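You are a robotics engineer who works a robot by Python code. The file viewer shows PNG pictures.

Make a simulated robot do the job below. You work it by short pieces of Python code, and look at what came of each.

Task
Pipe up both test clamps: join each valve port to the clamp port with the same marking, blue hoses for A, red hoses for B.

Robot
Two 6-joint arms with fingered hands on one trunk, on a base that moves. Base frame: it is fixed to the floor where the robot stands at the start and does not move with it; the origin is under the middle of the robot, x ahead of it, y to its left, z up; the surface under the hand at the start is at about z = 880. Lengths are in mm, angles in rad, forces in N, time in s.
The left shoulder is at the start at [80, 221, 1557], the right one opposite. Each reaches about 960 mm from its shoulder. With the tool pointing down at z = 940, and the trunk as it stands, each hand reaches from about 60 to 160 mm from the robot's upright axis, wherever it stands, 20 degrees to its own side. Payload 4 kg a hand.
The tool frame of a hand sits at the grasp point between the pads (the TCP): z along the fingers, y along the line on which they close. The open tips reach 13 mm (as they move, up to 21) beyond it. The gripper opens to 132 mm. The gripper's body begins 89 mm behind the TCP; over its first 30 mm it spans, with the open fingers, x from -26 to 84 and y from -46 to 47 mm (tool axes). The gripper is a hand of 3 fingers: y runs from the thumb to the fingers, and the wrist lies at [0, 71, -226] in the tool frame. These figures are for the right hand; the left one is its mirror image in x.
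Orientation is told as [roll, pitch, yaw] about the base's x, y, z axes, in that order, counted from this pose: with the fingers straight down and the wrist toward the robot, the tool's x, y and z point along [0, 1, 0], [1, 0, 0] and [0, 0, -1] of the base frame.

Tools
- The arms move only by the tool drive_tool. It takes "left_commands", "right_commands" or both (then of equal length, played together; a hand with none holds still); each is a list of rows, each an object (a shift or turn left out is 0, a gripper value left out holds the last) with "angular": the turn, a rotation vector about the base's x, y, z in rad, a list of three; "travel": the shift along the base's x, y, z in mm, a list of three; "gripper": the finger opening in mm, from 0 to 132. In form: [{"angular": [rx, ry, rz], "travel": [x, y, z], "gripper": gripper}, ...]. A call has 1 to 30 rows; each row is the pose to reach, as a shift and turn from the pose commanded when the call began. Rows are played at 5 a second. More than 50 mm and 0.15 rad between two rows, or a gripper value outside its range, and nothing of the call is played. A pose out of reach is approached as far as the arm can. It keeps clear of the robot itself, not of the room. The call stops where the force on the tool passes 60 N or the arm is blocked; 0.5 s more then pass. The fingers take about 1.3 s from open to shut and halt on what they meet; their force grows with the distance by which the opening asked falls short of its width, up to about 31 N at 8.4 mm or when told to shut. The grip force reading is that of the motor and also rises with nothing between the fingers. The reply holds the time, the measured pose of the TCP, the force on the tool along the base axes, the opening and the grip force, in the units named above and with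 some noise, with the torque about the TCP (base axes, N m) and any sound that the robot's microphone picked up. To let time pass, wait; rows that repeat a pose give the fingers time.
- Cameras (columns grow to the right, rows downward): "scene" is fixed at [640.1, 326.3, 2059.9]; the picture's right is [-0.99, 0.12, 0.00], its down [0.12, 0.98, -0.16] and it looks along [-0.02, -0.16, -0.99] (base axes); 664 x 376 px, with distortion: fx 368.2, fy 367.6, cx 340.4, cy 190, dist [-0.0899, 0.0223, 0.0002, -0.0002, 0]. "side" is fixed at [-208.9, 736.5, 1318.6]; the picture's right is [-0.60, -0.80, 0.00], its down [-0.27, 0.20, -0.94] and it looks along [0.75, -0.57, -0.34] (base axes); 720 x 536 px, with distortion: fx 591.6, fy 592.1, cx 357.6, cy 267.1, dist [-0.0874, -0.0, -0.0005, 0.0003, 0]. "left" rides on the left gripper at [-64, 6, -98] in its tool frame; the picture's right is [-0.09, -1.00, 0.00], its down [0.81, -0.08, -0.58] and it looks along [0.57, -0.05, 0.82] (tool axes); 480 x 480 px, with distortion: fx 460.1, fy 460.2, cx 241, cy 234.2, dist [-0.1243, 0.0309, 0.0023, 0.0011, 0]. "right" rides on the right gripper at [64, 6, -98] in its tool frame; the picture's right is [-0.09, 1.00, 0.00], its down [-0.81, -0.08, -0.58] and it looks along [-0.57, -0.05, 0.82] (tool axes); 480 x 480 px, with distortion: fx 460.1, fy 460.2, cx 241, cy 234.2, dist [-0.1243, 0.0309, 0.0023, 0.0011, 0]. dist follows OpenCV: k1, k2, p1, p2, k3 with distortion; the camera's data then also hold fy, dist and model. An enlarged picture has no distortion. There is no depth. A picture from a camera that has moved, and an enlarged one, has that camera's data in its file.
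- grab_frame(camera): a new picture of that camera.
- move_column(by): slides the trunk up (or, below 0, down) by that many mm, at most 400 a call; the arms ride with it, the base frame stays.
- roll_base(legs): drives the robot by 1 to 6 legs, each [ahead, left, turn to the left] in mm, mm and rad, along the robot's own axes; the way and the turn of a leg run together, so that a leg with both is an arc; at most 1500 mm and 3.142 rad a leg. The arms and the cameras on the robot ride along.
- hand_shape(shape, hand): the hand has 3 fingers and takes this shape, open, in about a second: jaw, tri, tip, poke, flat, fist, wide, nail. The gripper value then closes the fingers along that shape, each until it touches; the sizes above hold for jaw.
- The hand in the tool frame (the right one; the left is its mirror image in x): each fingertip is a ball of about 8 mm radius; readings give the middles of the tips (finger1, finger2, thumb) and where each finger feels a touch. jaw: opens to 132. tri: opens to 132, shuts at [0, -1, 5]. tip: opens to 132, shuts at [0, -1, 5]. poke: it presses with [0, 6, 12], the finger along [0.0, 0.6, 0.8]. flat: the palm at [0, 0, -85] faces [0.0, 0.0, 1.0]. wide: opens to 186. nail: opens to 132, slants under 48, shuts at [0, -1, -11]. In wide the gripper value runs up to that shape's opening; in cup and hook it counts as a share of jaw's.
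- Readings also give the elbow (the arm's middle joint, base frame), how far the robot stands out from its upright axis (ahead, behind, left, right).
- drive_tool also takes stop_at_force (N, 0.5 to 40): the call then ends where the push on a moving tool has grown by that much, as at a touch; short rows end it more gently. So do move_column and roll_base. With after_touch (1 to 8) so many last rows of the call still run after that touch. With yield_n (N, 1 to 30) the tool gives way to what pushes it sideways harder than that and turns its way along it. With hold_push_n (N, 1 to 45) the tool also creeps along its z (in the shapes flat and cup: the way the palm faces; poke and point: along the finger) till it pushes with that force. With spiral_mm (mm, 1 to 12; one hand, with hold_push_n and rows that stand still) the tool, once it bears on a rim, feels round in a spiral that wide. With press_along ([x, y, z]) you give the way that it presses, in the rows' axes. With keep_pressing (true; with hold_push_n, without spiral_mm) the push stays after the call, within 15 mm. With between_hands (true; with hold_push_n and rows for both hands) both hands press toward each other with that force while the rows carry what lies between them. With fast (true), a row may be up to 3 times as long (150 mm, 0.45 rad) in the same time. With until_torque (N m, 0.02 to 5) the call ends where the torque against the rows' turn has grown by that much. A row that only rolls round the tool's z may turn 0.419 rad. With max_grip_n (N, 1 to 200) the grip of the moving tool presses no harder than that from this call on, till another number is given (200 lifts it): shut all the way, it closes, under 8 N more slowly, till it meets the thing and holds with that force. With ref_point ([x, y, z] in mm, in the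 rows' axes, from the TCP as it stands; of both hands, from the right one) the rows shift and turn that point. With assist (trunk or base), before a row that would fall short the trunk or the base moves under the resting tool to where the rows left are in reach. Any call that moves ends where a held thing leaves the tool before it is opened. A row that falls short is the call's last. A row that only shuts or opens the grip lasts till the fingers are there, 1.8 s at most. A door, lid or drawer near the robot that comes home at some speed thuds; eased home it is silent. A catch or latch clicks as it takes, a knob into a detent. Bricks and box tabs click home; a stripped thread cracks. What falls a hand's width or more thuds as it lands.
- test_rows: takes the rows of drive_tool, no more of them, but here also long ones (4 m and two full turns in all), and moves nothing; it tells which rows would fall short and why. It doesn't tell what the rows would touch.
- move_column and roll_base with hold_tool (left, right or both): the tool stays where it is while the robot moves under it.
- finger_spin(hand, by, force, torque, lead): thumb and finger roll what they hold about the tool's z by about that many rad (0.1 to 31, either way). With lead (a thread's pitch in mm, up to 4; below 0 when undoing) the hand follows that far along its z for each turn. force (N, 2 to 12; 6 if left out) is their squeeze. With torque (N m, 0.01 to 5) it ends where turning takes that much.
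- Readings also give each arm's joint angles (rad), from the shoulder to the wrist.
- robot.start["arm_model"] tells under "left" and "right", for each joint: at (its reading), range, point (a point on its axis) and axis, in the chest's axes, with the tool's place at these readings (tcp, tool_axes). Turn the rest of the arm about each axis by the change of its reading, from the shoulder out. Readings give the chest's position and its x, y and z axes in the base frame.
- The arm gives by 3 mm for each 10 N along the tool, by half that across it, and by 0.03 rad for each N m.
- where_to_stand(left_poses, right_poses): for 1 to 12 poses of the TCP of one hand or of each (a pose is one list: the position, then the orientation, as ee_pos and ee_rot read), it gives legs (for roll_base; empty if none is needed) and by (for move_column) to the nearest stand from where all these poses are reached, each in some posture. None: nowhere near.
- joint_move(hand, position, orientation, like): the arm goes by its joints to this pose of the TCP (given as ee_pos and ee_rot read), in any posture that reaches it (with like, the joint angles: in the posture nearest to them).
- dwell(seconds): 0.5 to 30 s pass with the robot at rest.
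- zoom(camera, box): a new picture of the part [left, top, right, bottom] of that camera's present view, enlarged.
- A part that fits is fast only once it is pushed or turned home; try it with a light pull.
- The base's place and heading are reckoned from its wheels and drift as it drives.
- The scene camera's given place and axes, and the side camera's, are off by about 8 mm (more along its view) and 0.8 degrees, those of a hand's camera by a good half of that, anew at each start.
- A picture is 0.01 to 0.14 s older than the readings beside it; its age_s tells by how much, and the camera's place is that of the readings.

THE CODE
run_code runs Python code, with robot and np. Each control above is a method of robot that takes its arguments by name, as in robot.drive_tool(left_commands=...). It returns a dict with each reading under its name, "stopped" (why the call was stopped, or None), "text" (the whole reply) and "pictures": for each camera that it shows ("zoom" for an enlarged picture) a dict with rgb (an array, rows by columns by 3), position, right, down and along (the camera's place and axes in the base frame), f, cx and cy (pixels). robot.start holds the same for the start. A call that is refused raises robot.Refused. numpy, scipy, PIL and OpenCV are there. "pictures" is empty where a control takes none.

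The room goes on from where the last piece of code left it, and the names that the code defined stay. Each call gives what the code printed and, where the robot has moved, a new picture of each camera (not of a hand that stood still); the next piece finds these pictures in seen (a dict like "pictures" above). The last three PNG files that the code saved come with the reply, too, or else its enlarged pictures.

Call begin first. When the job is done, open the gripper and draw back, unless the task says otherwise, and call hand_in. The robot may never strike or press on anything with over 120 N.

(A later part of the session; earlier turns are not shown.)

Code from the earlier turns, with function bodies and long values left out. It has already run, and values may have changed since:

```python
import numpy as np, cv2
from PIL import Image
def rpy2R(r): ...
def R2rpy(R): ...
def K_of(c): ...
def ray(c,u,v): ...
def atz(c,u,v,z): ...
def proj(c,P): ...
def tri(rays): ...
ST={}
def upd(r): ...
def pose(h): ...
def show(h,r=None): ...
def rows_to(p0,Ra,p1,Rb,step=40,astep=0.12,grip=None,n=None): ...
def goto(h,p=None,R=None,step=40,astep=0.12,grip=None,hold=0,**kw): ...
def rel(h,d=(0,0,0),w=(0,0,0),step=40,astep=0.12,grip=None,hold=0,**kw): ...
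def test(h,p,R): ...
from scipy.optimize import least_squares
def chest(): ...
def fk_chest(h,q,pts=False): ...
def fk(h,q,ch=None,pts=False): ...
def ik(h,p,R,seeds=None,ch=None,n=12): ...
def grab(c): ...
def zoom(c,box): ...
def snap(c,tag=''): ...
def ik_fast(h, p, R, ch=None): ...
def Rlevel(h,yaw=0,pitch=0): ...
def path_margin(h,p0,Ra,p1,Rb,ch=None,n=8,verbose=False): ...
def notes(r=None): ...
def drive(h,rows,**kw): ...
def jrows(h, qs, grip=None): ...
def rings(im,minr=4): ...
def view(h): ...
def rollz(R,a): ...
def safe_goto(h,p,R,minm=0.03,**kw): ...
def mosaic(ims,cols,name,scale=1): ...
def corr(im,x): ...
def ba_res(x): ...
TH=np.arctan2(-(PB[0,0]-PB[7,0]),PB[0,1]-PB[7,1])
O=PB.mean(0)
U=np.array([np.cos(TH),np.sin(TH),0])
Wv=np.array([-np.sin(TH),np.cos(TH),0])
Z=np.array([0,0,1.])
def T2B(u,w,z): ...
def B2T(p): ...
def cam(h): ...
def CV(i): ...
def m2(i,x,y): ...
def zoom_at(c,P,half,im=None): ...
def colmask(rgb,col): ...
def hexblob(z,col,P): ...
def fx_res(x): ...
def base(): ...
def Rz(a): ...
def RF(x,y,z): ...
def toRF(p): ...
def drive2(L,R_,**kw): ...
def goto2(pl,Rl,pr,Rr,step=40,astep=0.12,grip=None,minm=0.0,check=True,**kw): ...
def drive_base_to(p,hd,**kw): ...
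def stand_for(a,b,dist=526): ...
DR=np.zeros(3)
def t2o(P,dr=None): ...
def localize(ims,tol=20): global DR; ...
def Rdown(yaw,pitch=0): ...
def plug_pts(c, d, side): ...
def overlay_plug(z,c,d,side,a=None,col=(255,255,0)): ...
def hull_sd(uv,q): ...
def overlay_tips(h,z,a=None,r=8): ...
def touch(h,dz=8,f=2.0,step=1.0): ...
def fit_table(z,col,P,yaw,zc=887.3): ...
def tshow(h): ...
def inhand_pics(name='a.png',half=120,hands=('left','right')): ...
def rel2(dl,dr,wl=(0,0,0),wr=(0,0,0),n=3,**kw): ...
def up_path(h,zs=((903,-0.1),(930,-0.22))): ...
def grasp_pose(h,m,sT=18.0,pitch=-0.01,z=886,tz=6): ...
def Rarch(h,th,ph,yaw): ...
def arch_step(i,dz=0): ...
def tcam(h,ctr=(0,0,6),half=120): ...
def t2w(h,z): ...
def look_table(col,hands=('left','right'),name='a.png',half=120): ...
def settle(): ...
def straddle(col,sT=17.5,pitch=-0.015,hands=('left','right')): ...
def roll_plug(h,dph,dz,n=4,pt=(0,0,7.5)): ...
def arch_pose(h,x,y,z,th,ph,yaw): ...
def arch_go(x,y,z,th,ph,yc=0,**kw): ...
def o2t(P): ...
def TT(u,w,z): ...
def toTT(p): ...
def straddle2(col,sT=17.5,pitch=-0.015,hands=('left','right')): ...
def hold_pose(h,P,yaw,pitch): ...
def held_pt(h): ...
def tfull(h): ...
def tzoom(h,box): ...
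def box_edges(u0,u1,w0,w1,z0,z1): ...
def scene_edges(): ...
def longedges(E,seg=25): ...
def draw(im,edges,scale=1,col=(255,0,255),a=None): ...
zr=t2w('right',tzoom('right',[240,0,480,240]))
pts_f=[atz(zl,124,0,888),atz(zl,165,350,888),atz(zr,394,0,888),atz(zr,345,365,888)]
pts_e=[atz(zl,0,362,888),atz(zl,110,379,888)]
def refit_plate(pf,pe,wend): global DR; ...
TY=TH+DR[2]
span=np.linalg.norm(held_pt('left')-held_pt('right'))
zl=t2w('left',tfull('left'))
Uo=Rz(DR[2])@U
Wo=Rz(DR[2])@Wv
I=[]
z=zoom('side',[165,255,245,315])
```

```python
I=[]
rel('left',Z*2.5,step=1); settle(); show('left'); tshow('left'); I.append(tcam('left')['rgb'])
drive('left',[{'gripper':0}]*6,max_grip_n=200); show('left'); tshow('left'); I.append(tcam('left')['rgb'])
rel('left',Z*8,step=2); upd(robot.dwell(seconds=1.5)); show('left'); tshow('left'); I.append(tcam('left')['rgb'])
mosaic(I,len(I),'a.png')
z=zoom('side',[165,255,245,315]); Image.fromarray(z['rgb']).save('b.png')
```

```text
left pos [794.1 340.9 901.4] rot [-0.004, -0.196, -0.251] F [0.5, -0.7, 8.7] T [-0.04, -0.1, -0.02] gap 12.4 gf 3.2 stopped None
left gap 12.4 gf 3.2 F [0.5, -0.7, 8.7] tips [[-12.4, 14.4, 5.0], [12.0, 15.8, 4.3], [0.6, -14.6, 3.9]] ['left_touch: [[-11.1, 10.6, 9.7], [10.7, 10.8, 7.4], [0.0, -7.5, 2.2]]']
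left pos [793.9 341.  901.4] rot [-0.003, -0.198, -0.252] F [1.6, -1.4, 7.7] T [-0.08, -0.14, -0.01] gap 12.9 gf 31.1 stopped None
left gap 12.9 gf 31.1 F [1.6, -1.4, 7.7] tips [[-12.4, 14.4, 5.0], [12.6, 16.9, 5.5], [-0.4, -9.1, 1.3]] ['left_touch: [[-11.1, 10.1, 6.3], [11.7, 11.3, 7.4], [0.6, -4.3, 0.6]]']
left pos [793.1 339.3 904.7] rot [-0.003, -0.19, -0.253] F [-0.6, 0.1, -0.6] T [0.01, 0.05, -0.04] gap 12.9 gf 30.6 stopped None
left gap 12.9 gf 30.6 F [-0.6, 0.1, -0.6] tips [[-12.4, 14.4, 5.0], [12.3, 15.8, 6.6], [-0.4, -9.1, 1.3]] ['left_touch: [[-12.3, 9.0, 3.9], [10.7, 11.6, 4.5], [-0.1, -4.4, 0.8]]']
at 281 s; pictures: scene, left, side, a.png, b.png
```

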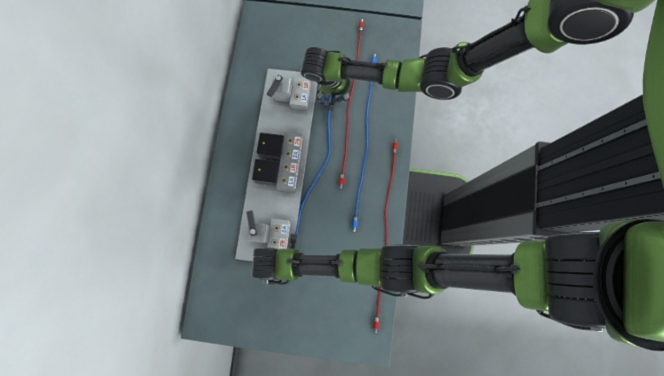

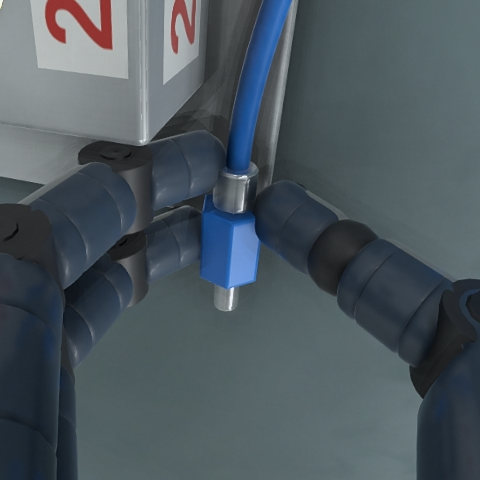

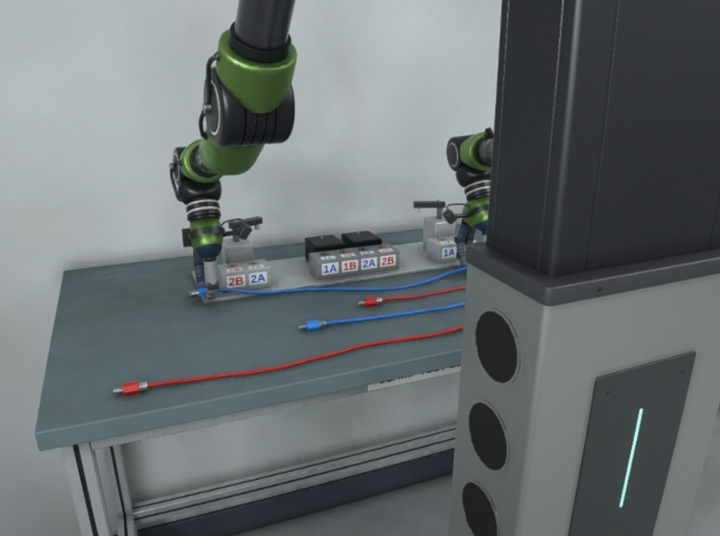

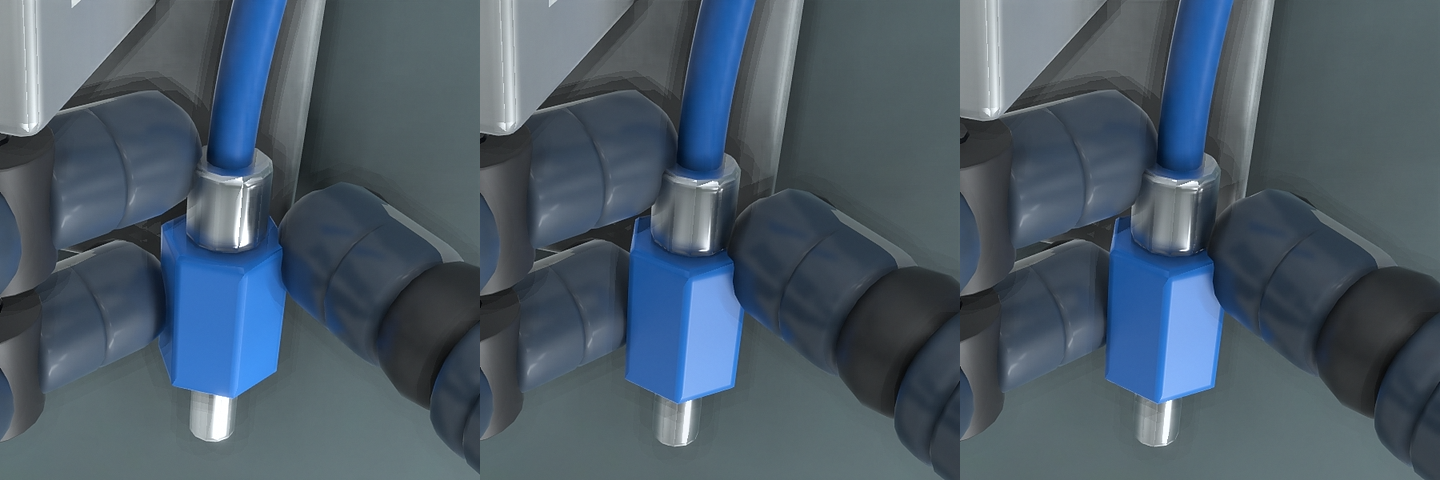

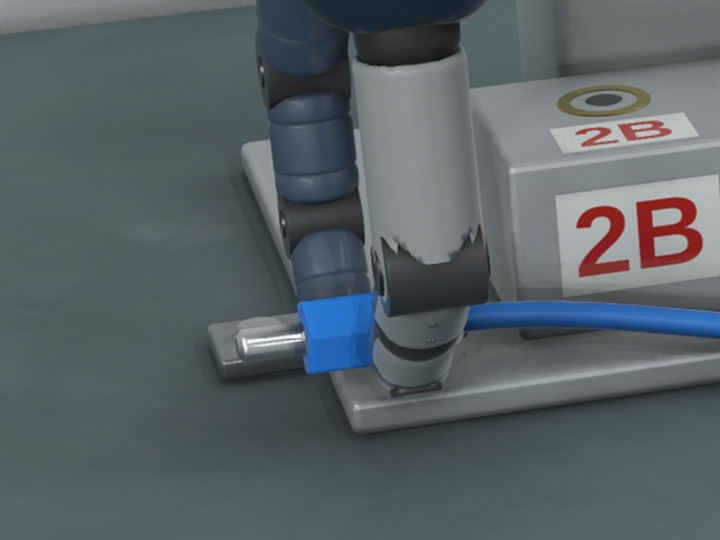

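```python
goto2(*hold_pose('left',TT(-110,321,901),TY,-0.19),*hold_pose('right',TT(-110,321-span+3,898),TY,-0.15),step=8)
tshow('left');tshow('right')
print(path_margin('right',*pose('right'),*hold_pose('right',TT(-50,-321,895),TY,-0.19)))
drive_base_to(TT(-628,-35,0),base()[1],stop_at_force=8); hd=base()[1]
tshow('left');tshow('right'); print(toTT(held_pt('left')),toTT(held_pt('right')),toTT(base()[0]))
settle()
zl=t2w('left',tzoom('left',[0,0,240,240])); zr=t2w('right',tzoom('right',[240,0,480,240]))
mosaic([zl['rgb'],draw(zl,scene_edges()),zr['rgb'],draw(zr,scene_edges())],2,'a.png')
```

```text
left gap 12.9 gf 31.0 F [-0.6, -0.1, 0.4] tips [[-12.4, 14.4, 5.0], [12.3, 15.8, 6.6], [-0.4, -9.1, 1.3]] ['left_touch: [[-11.4, 8.5, 3.5], [11.0, 10.5, 5.2], [0.1, -4.0, 1.4]]']
right gap 11.3 gf 4.5 F [0.0, -0.7, -0.5] tips [[11.2, 12.2, 4.9], [-12.0, 14.0, 6.3], [-0.4, -14.2, 4.1]] ['right_touch: [[12.0, 6.4, 6.7], [-10.6, 9.6, 8.9], [0.1, -7.9, 6.8]]']
[0.07 0.09 0.11 0.13 0.16 0.18 0.22 0.25 0.3 ]
base [140.5, 145.1, -0.257] None
left gap 12.9 gf 30.7 F [0.1, 0.2, -0.6] tips [[-12.4, 14.4, 5.0], [12.3, 15.8, 6.6], [-0.4, -9.1, 1.3]] ['left_touch: [[-12.0, 8.3, 4.2], [10.9, 11.6, 4.8], [-1.0, -4.0, 1.5]]']
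right gap 11.3 gf 4.6 F [-0.3, -1.2, 0.2] tips [[11.2, 12.2, 4.9], [-12.0, 14.0, 6.3], [-0.4, -14.2, 4.1]] ['right_touch: [[12.2, 6.1, 5.5], [-10.5, 8.3, 8.8], [0.3, -7.7, 6.8]]']
[-115.77  240.1   900.63] [-114.79 -309.95  897.68] [-631.35  -35.22    0.  ]
at 286 s; pictures: scene, right, left, side, a.png
```

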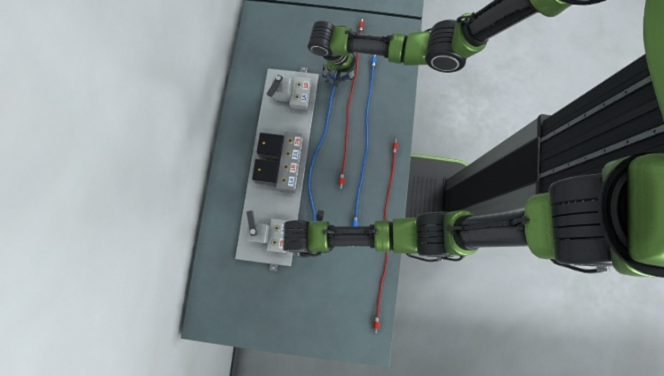

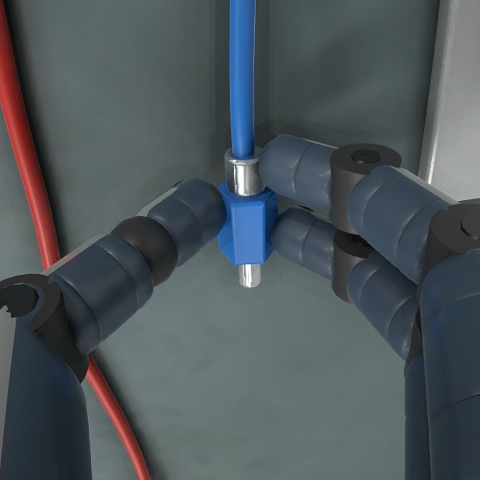

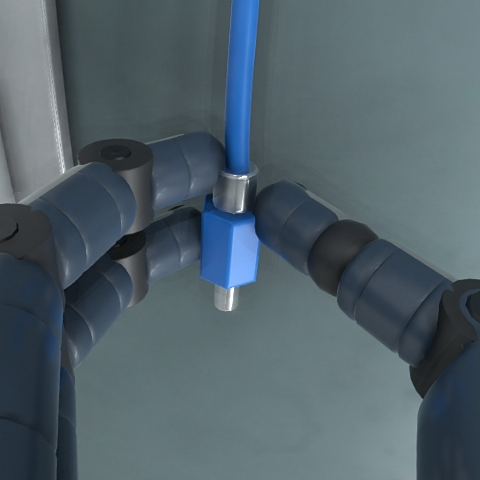

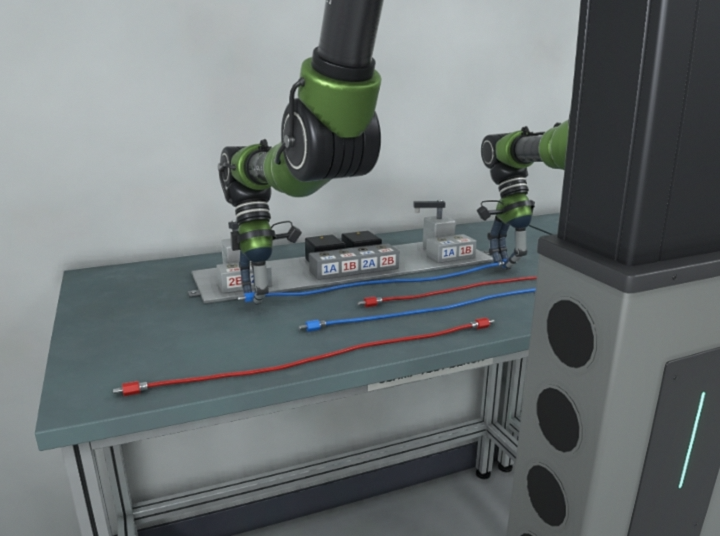

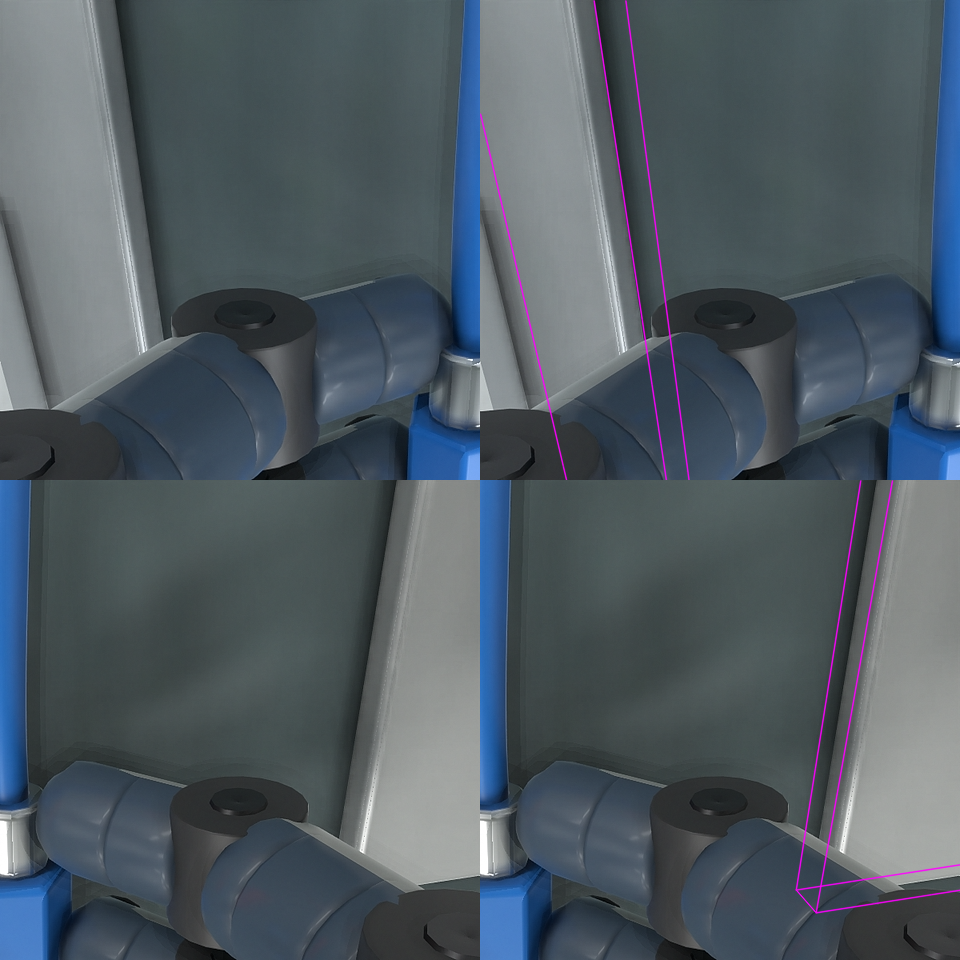

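```python
def edge_pts(h,z):
    # foot of the plate's front edge, seen beside the fingers
    g=cv2.GaussianBlur(z['rgb'].astype(np.float32),(0,0),1.5); lum=g[...,0]
    out=[]
    for v in range(10,290,20):
        row=lum[v]; d=np.gradient(row)*(1 if h=='right' else -1)
        us=np.arange(480); U_=np.array([toTT(atz(z,u,v,880))[0] for u in (20,240,460)]); uu=np.interp(us,[20,240,460],U_)
        ok=(np.abs(uu+56)<14)&(us>3)&(us<476)
        if not ok.any(): continue
        dd=np.where(ok,d,0); c_=np.nonzero(dd>0.5*dd.max())[0]; u=c_[0] if h=='right' else c_[-1]
        seg=np.arange(max(u-5,0),min(u+6,480)); u=seg[np.argmax(d[seg])]
        out.append(atz(z,u,v,880))
    out=np.array(out); uu=toTT(out)[:,0]; return out[np.abs(uu-np.median(uu))<1.0]
el,er=edge_pts('left',zl),edge_pts('right',zr); print(toTT(el)[:,0],toTT(er)[:,0])
print(toTT([atz(zl,117,0,880),atz(zl,162,337,880),atz(zr,394,0,880),atz(zr,338,345,880)]))
refit_plate(np.vstack([el.mean(0),er.mean(0)]),[atz(zr,425,405,888),atz(zr,479,398,888)],-330)
TY=TH+DR[2]
goto2(*hold_pose('right',TT(-100,-321,903),TY,-0.19)[::1] if False else hold_pose('left',TT(-110,-321+span-3,901),TY,-0.19),*hold_pose('right',TT(-100,-321,903),TY,-0.19),step=5)
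goto2(*hold_pose('left',TT(-108,-321+span-6,901),TY-0.05,-0.19),*hold_pose('right',TT(-52,-321,903),TY,-0.19),step=6,stop_at_force=4)
settle(); tshow('left');tshow('right'); print(toTT(held_pt('left')),toTT(held_pt('right')),ST['right_joint angles'])
zr=t2w('right',tfull('right')); mosaic([draw(zr,scene_edges(),scale=2)],1,'a.png')
```

```text
[-51.09 -51.09 -51.09 -51.09 -51.08 -51.08 -51.08 -50.9  -50.9  -50.89 -50.89 -50.88 -50.87 -50.87] [-53.51 -53.46 -53.56 -53.51 -53.45 -53.39 -53.33 -53.44 -53.38 -53.32 -53.25 -53.19 -53.3  -53.24]
[[ -51.64  199.36  880.  ]
 [ -50.64  252.47  880.  ]
 [ -53.92 -262.    880.  ]
 [ -53.69 -316.8   880.  ]]
DR [-0.62  6.03 -0.  ] [ 0.09 -0.09  0.13 -0.13 -0.44]
left gap 12.9 gf 30.6 F [0.2, 0.2, 0.1] tips [[-12.4, 14.4, 5.0], [12.3, 15.8, 6.6], [-0.4, -9.1, 1.3]] ['left_touch: [[-12.1, 9.0, 4.0], [10.9, 10.6, 5.4], [-0.1, -3.4, 1.5]]']
right gap 10.2 gf 5.1 F [0.4, 0.3, 0.5] tips [[11.2, 12.2, 4.9], [-12.0, 14.0, 6.3], [-0.2, -15.0, 3.6]] ['right_touch: [[11.2, 5.8, 5.6], [-12.1, 6.4, 8.7], [-0.5, -7.5, 7.8]]']
[-107.8   228.2   901.93] [ -51.21 -322.91  903.13] [0.12, 0.485, 0.0, 0.833, -0.052, -1.824, -0.117]
at 290 s; pictures: scene, right, left, side, a.png
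```

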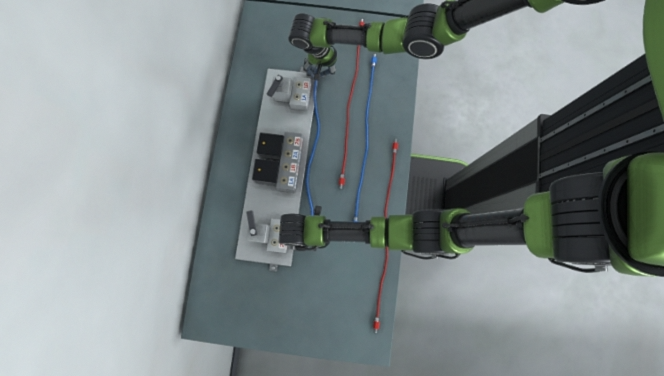

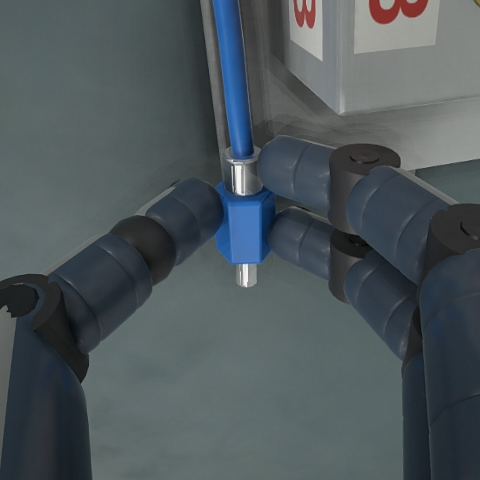

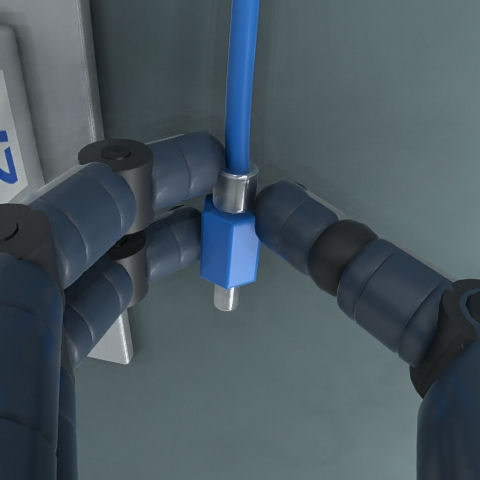

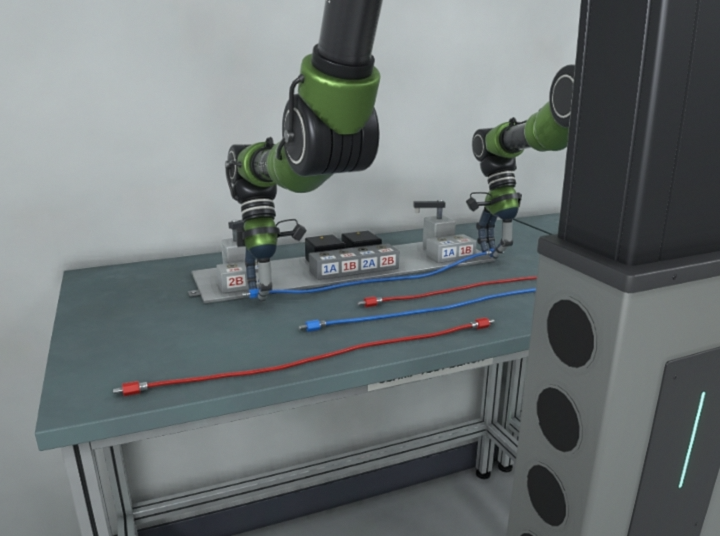

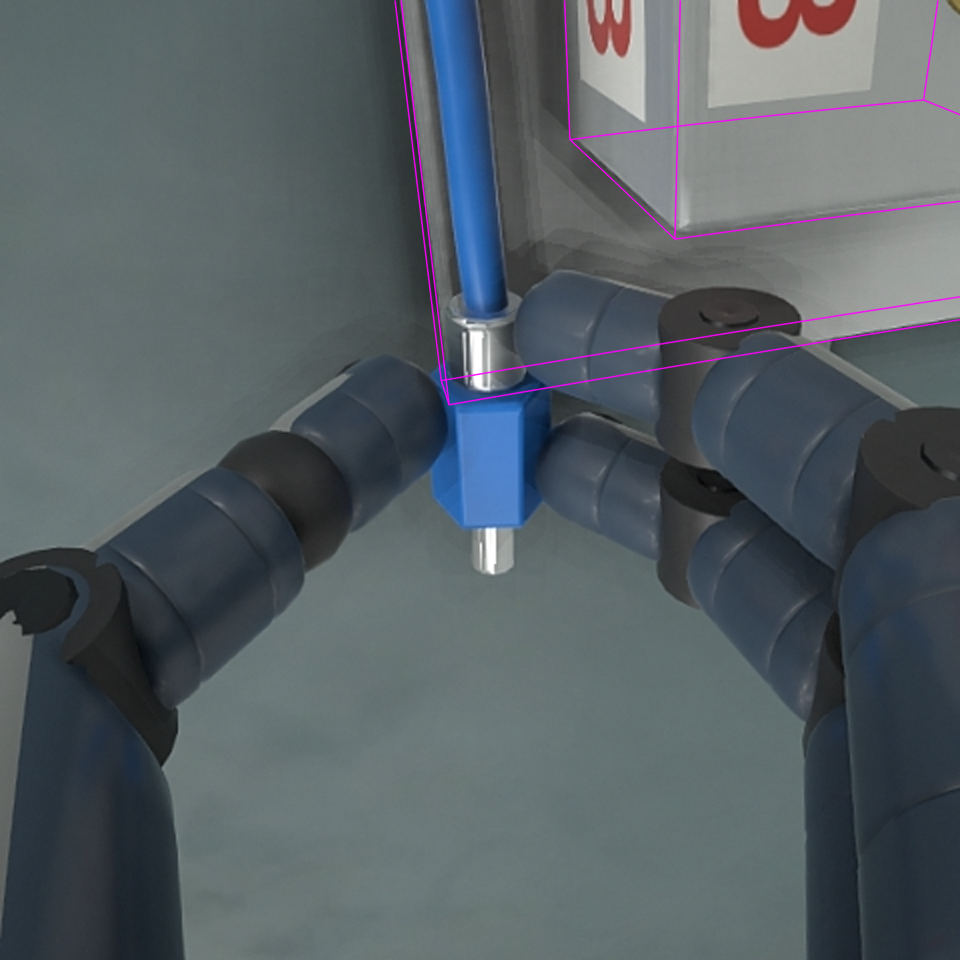

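```python
def deepen(h,w):
    I=[]
    goto(h,*hold_pose(h,TT(-50.3,w,900),TY,-0.19),step=2); settle()
    e=TT(-50.3,w,900)-held_pt(h)
    rel(h,(e[0],e[1],-8),step=1,stop_at_force=2); settle(); show(h); tshow(h); print(toTT(held_pt(h))); I.append(tcam(h)['rgb'])
    drive(h,[{'gripper':0}]*1,max_grip_n=3)
    for k in range(7):
        r=rel(h,-Z*1.5,step=0.75,stop_at_force=10); settle(); print(ST[h+'_ee_pos'][2],end=' '); tshow(h)
        if ST[h+'_contact_force'][2]>12.5 or ST[h+'_ee_pos'][2]<900.3: break
    I.append(tcam(h)['rgb']); return I
def firm(h,I):
    rel(h,Z*2.5,step=1); settle()
    drive(h,[{'gripper':0}]*6,max_grip_n=200); tshow(h); I.append(tcam(h)['rgb'])
    rel(h,Z*9,step=2); upd(robot.dwell(seconds=1.0)); show(h); tshow(h); I.append(tcam(h)['rgb'])
    mosaic(I,len(I),'a.png',0.8)
I=deepen('right',-320); mosaic(I,2,'a.png')
```

```text
> stopped in row 6 (right hand): the force on the tool changed by as much as was asked; the commanded pose now lies on the row's line, as far along as the tool got
STOPPED stopped in row 6 (right hand): the force on the tool changed by as much as was asked; the commanded pose now lies on the row's line, as far along as the tool got
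right pos [ 632.7 -275.2  904.7] rot [-0.003, -0.194, -0.263] F [-0.6, 0.0, 1.0] T [0.0, 0.01, 0.01] gap 11.1 gf 4.8 stopped None
right gap 11.1 gf 4.8 F [-0.6, 0.0, 1.0] tips [[11.2, 12.2, 4.9], [-12.1, 12.8, 4.8], [0.6, -14.2, 4.5]] ['right_touch: [[11.8, 6.9, 6.4], [-11.5, 6.9, 7.9], [-0.6, -7.9, 6.9]]']
[ -49.72 -319.79  897.34]
904.4 right gap 10.4 gf 3.2 F [0.7, 0.3, 3.6] tips [[12.3, 13.1, 4.5], [-12.5, 14.1, 5.6], [0.6, -14.2, 4.5]] ['right_touch: [[12.7, 6.3, 7.5], [-11.2, 8.9, 8.0], [0.0, -8.0, 8.4]]']
903.1 right gap 11.0 gf 3.2 F [-1.2, 0.9, 5.8] tips [[12.3, 13.1, 4.5], [-12.5, 14.1, 5.6], [-0.3, -14.2, 2.9]] ['right_touch: [[11.6, 5.7, 6.2], [-10.9, 8.5, 7.6], [0.2, -8.1, 6.5]]']
904.6 right gap 11.3 gf 2.9 F [-1.2, -1.2, 8.3] tips [[12.3, 13.1, 4.5], [-12.5, 14.1, 5.6], [0.5, -14.2, 3.8]] ['right_touch: [[12.5, 6.3, 6.1], [-11.5, 9.4, 7.6], [-0.3, -8.5, 7.2]]']
902.4 right gap 11.2 gf 3.0 F [-1.1, -2.4, 8.3] tips [[12.3, 13.1, 4.5], [-12.2, 13.8, 4.6], [-0.5, -14.9, 4.0]] ['right_touch: [[11.9, 6.8, 5.9], [-11.7, 9.0, 7.2], [0.5, -7.6, 4.9]]']
900.8 right gap 11.3 gf 3.0 F [-0.7, -1.2, 9.7] tips [[12.3, 13.1, 4.5], [-12.2, 13.8, 4.6], [-0.5, -14.9, 4.0]] ['right_touch: [[12.2, 5.6, 5.9], [-10.9, 8.6, 7.0], [0.4, -8.6, 3.3]]']
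900.6 right gap 10.5 gf 3.3 F [1.9, -1.2, 7.7] tips [[12.3, 13.1, 4.5], [-11.6, 15.3, 6.3], [-0.5, -14.9, 4.0]] ['right_touch: [[12.5, 7.7, 6.2], [-9.7, 9.7, 9.0], [0.4, -7.8, 2.8]]']
900.5 right gap 10.5 gf 3.2 F [1.4, -1.1, 9.5] tips [[12.3, 13.1, 4.5], [-11.6, 15.3, 6.3], [-0.5, -14.9, 4.0]] ['right_touch: [[11.3, 8.0, 8.3], [-10.2, 11.0, 10.1], [-0.2, -8.8, 3.3]]']
at 303 s; pictures: scene, right, side, a.png
```

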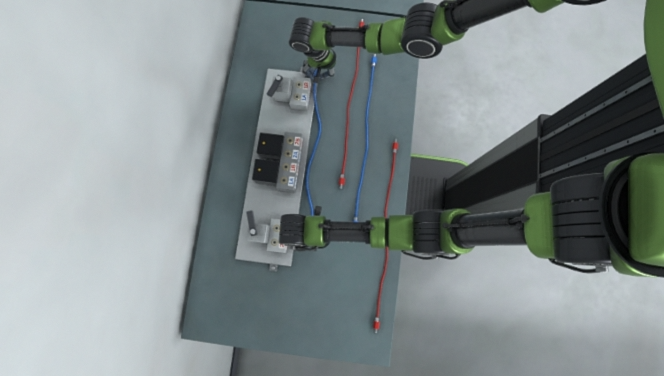

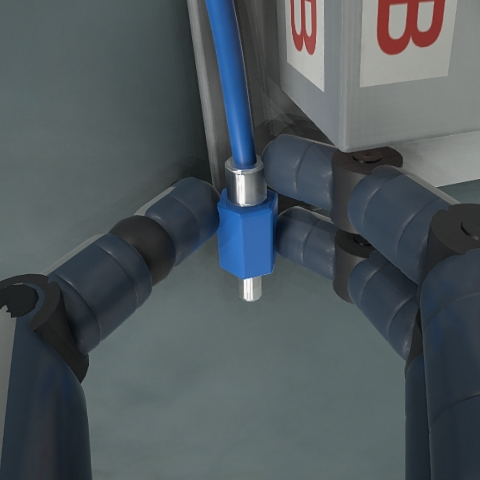

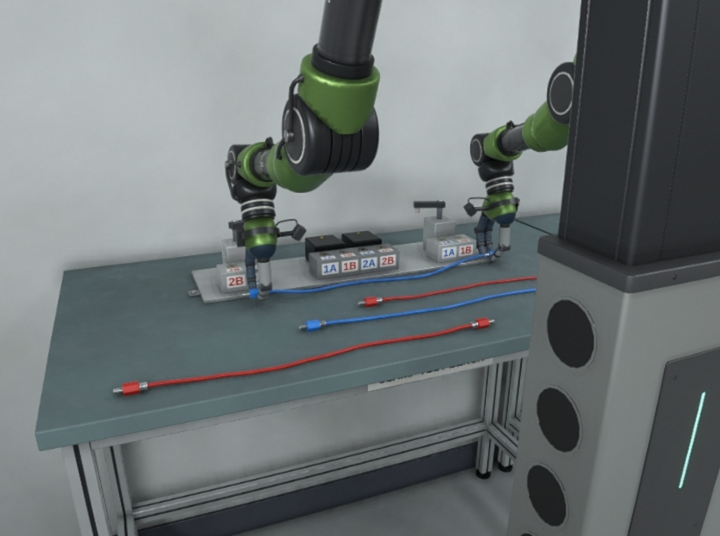

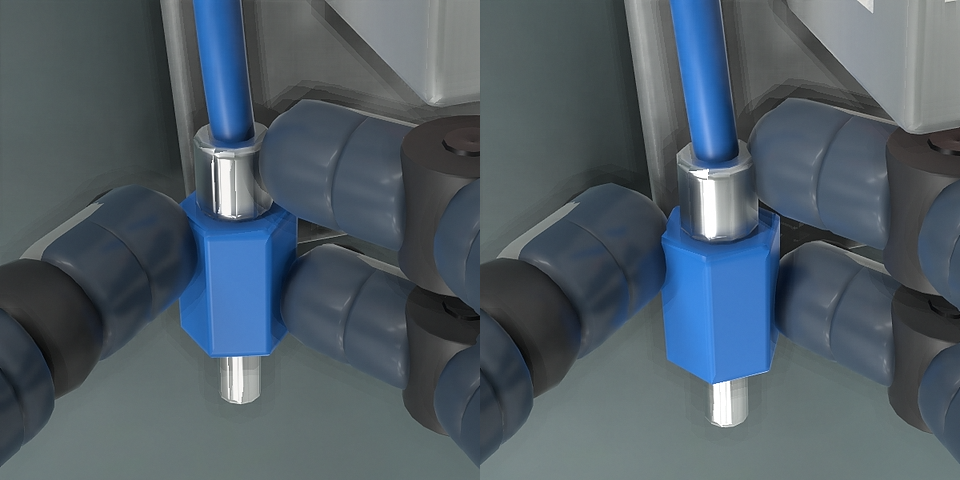

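```python
firm('right',I)
```

```text
right gap 11.8 gf 31.5 F [1.6, -1.2, 4.7] tips [[11.2, 12.2, 4.8], [-12.3, 14.0, 5.7], [-0.6, -11.3, 2.8]] ['right_touch: [[12.2, 6.5, 2.6], [-11.6, 10.2, 8.1], [-0.4, -5.8, 2.3]]']
right pos [ 630.5 -275.   906.1] rot [-0.002, -0.196, -0.264] F [-0.3, 0.7, -0.8] T [0.0, 0.03, 0.01] gap 11.8 gf 31.3 stopped None
right gap 11.8 gf 31.3 F [-0.3, 0.7, -0.8] tips [[11.2, 12.2, 4.8], [-12.3, 14.0, 5.7], [-0.6, -11.3, 2.8]] ['right_touch: [[12.2, 7.1, 2.9], [-11.9, 8.5, 4.7], [0.0, -5.1, 2.2]]']
at 307 s; pictures: scene, right, side, a.png
```

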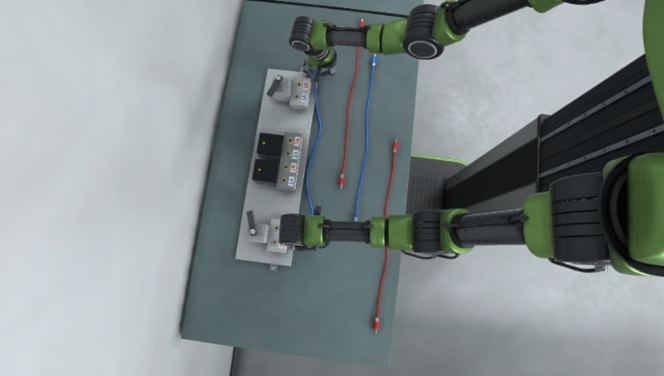

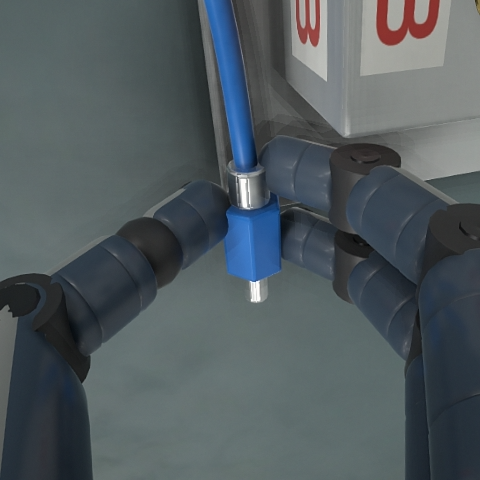

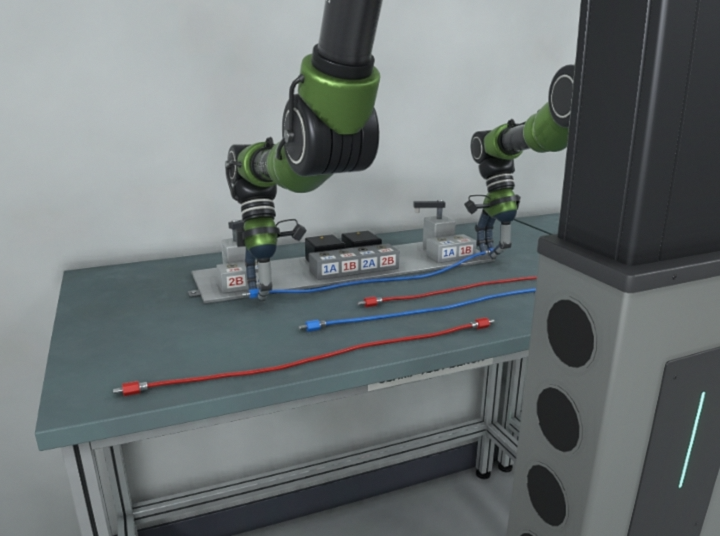

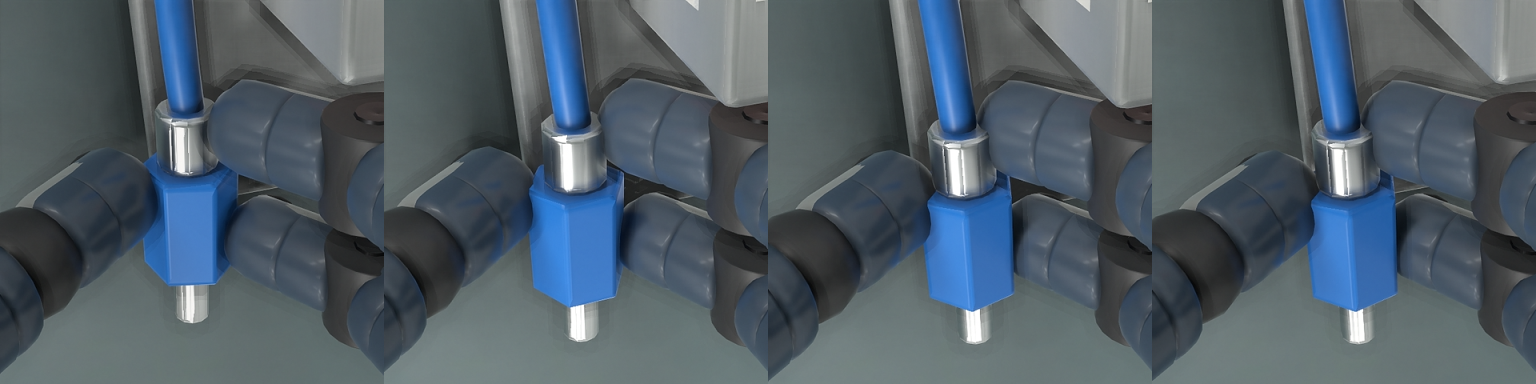

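```python
def arch_pose(h,x,y,z,th,ph,yaw):
    s=1 if h=='left' else -1; R=Rarch(h,th,ph,yaw); return RF(x,s*y,z)-R@np.array([0,2.5,3.]),R
goto2(*hold_pose('left',TT(-110,-321+span-6,905),TY,-0.22),*hold_pose('right',TT(-110,-321,905),TY,-0.22),step=8)
pl,pr=toRF(pose('left')[0]),toRF(pose('right')[0]); yc=(pl[1]+pr[1])/2; y0=(pl[1]-pr[1])/2; print(pl,pr)
IL=[tcam('left')['rgb']];IR=[tcam('right')['rgb']]
for wp in [(520,y0-4,930,0.1,-0.35),(520,y0-14,960,0.3,-0.65),(520,y0-32,985,0.6,-1.0)]:
    ok=arch_go(*wp,yc=yc); IL.append(tcam('left')['rgb']);IR.append(tcam('right')['rgb'])
    if not ok: break
mosaic(IL+IR,len(IL),'a.png',0.7)
```

```text
[524.67 265.79 912.7 ] [ 523.11 -281.79  912.4 ]
left gap 12.9 gf 30.8 F [0.6, 0.0, -0.2] tips [[-12.4, 14.4, 5.0], [12.3, 15.8, 6.6], [-0.4, -9.1, 1.3]] ['left_touch: [[-11.8, 9.5, 3.9], [11.7, 11.4, 5.5], [0.8, -4.2, 0.5]]']
right gap 11.8 gf 31.5 F [0.0, -0.2, -0.8] tips [[11.2, 12.2, 4.8], [-12.3, 14.0, 5.7], [-0.6, -11.3, 2.8]] ['right_touch: [[11.8, 6.7, 2.7], [-11.3, 8.9, 4.9], [0.1, -6.1, 2.5]]']
left gap 12.9 gf 30.9 F [-0.7, -0.1, 0.4] tips [[-12.4, 14.4, 5.0], [12.3, 15.8, 6.6], [-0.4, -9.1, 1.3]] ['left_touch: [[-12.5, 8.9, 3.3], [10.2, 10.7, 5.1], [0.4, -4.4, 1.1]]']
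right gap 11.8 gf 30.8 F [0.9, 0.1, -0.4] tips [[11.2, 12.2, 4.8], [-12.3, 14.0, 5.7], [-0.6, -11.3, 2.8]] ['right_touch: [[12.1, 6.8, 2.5], [-10.6, 9.0, 5.9], [0.9, -5.9, 2.6]]']
left gap 12.9 gf 30.9 F [0.2, 0.1, -0.4] tips [[-12.4, 14.4, 5.0], [12.3, 15.8, 6.6], [-0.4, -9.1, 1.3]] ['left_touch: [[-12.0, 9.5, 4.1], [10.6, 10.9, 5.4], [0.1, -3.8, 1.0]]']
right gap 11.8 gf 31.0 F [0.5, 0.2, 0.5] tips [[11.2, 12.2, 4.8], [-12.3, 14.0, 5.7], [-0.6, -11.3, 2.8]] ['right_touch: [[12.4, 6.6, 3.6], [-10.0, 8.8, 5.3], [-0.6, -5.1, 2.3]]']
at 314 s; pictures: scene, right, left, side, a.png
```

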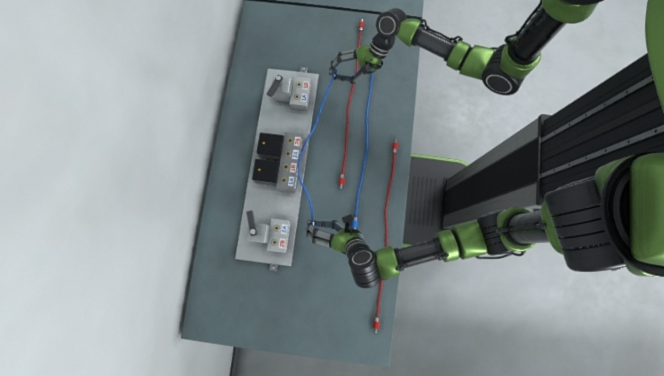

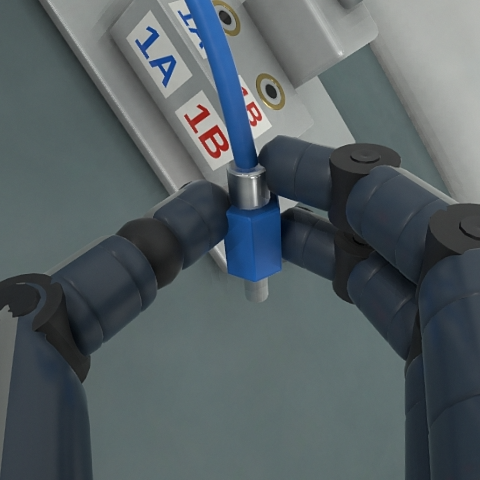

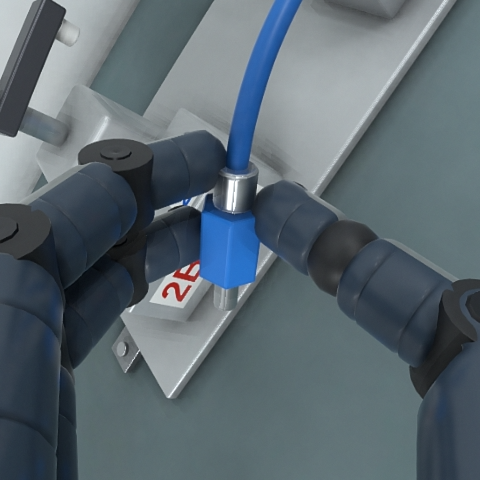

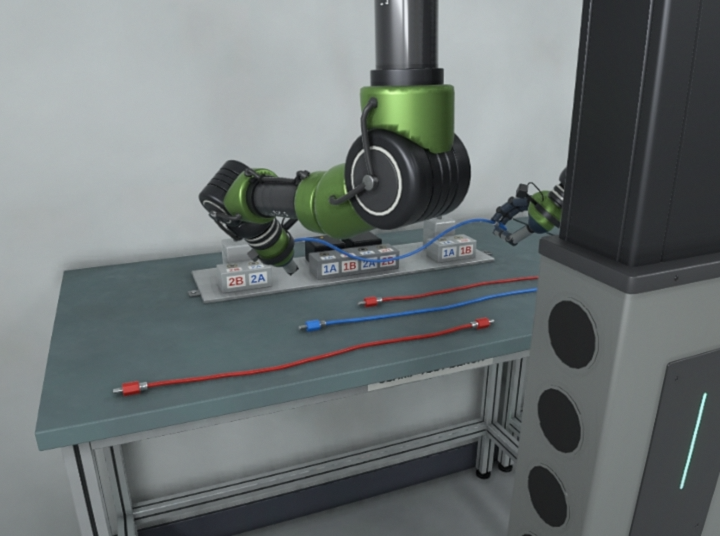

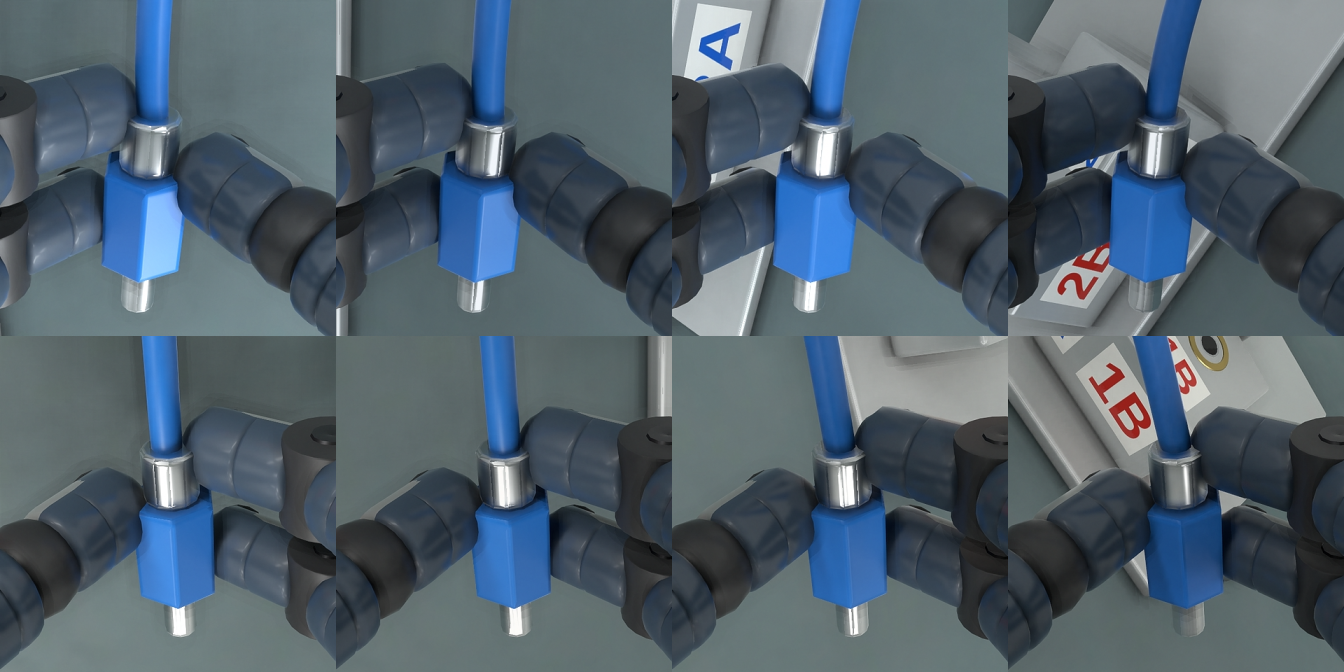

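```python
IL=[];IS=[]
for wp in [(525,215,1030,0.95,-1.3),(535,175,1040,1.3,-1.5),(545,121,1040,np.pi/2,-np.pi/2)]:
    ok=arch_go(*wp,yc=yc); IS.append(zoom('side',[200,120,560,330])['rgb'])
    if not ok: break
mosaic(IS,3,'a.png',0.7)
```

```text
left gap 12.9 gf 31.1 F [0.2, -0.4, -0.3] tips [[-12.4, 14.4, 5.0], [12.3, 15.8, 6.6], [-0.4, -9.1, 1.3]] ['left_touch: [[-12.4, 8.3, 4.7], [10.9, 11.2, 5.0], [0.0, -3.9, 1.2]]']
right gap 11.8 gf 30.5 F [0.1, -0.9, -0.8] tips [[11.2, 12.2, 4.8], [-12.3, 14.0, 5.7], [-0.6, -11.3, 2.8]] ['right_touch: [[11.7, 6.5, 2.6], [-11.1, 9.0, 5.2], [0.1, -5.6, 1.7]]']
left gap 13.0 gf 31.0 F [0.1, 0.1, -1.2] tips [[-12.4, 14.4, 5.0], [12.3, 15.8, 6.6], [-0.4, -9.1, 1.3]] ['left_touch: [[-12.2, 8.5, 3.9], [11.1, 11.7, 5.4], [-0.6, -3.9, 0.7]]']
right gap 11.8 gf 31.1 F [0.3, 0.2, -0.8] tips [[11.2, 12.2, 4.8], [-12.3, 14.0, 5.7], [-0.6, -11.3, 2.8]] ['right_touch: [[12.1, 7.2, 3.2], [-10.8, 9.5, 5.3], [0.1, -6.1, 2.3]]']
left gap 13.0 gf 30.9 F [-0.6, -1.2, -0.6] tips [[-12.4, 14.4, 5.0], [12.3, 15.8, 6.6], [-0.4, -9.1, 1.3]] ['left_touch: [[-11.9, 9.1, 4.7], [10.6, 11.4, 5.2], [-0.2, -4.5, 1.4]]']
right gap 11.8 gf 31.1 F [0.1, 0.5, -0.1] tips [[11.2, 12.2, 4.8], [-12.3, 14.0, 5.7], [-0.6, -11.3, 2.8]] ['right_touch: [[12.2, 7.3, 2.7], [-11.2, 9.1, 5.2], [-0.1, -5.4, 1.4]]']
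at 321 s; pictures: scene, right, left, side, a.png
```

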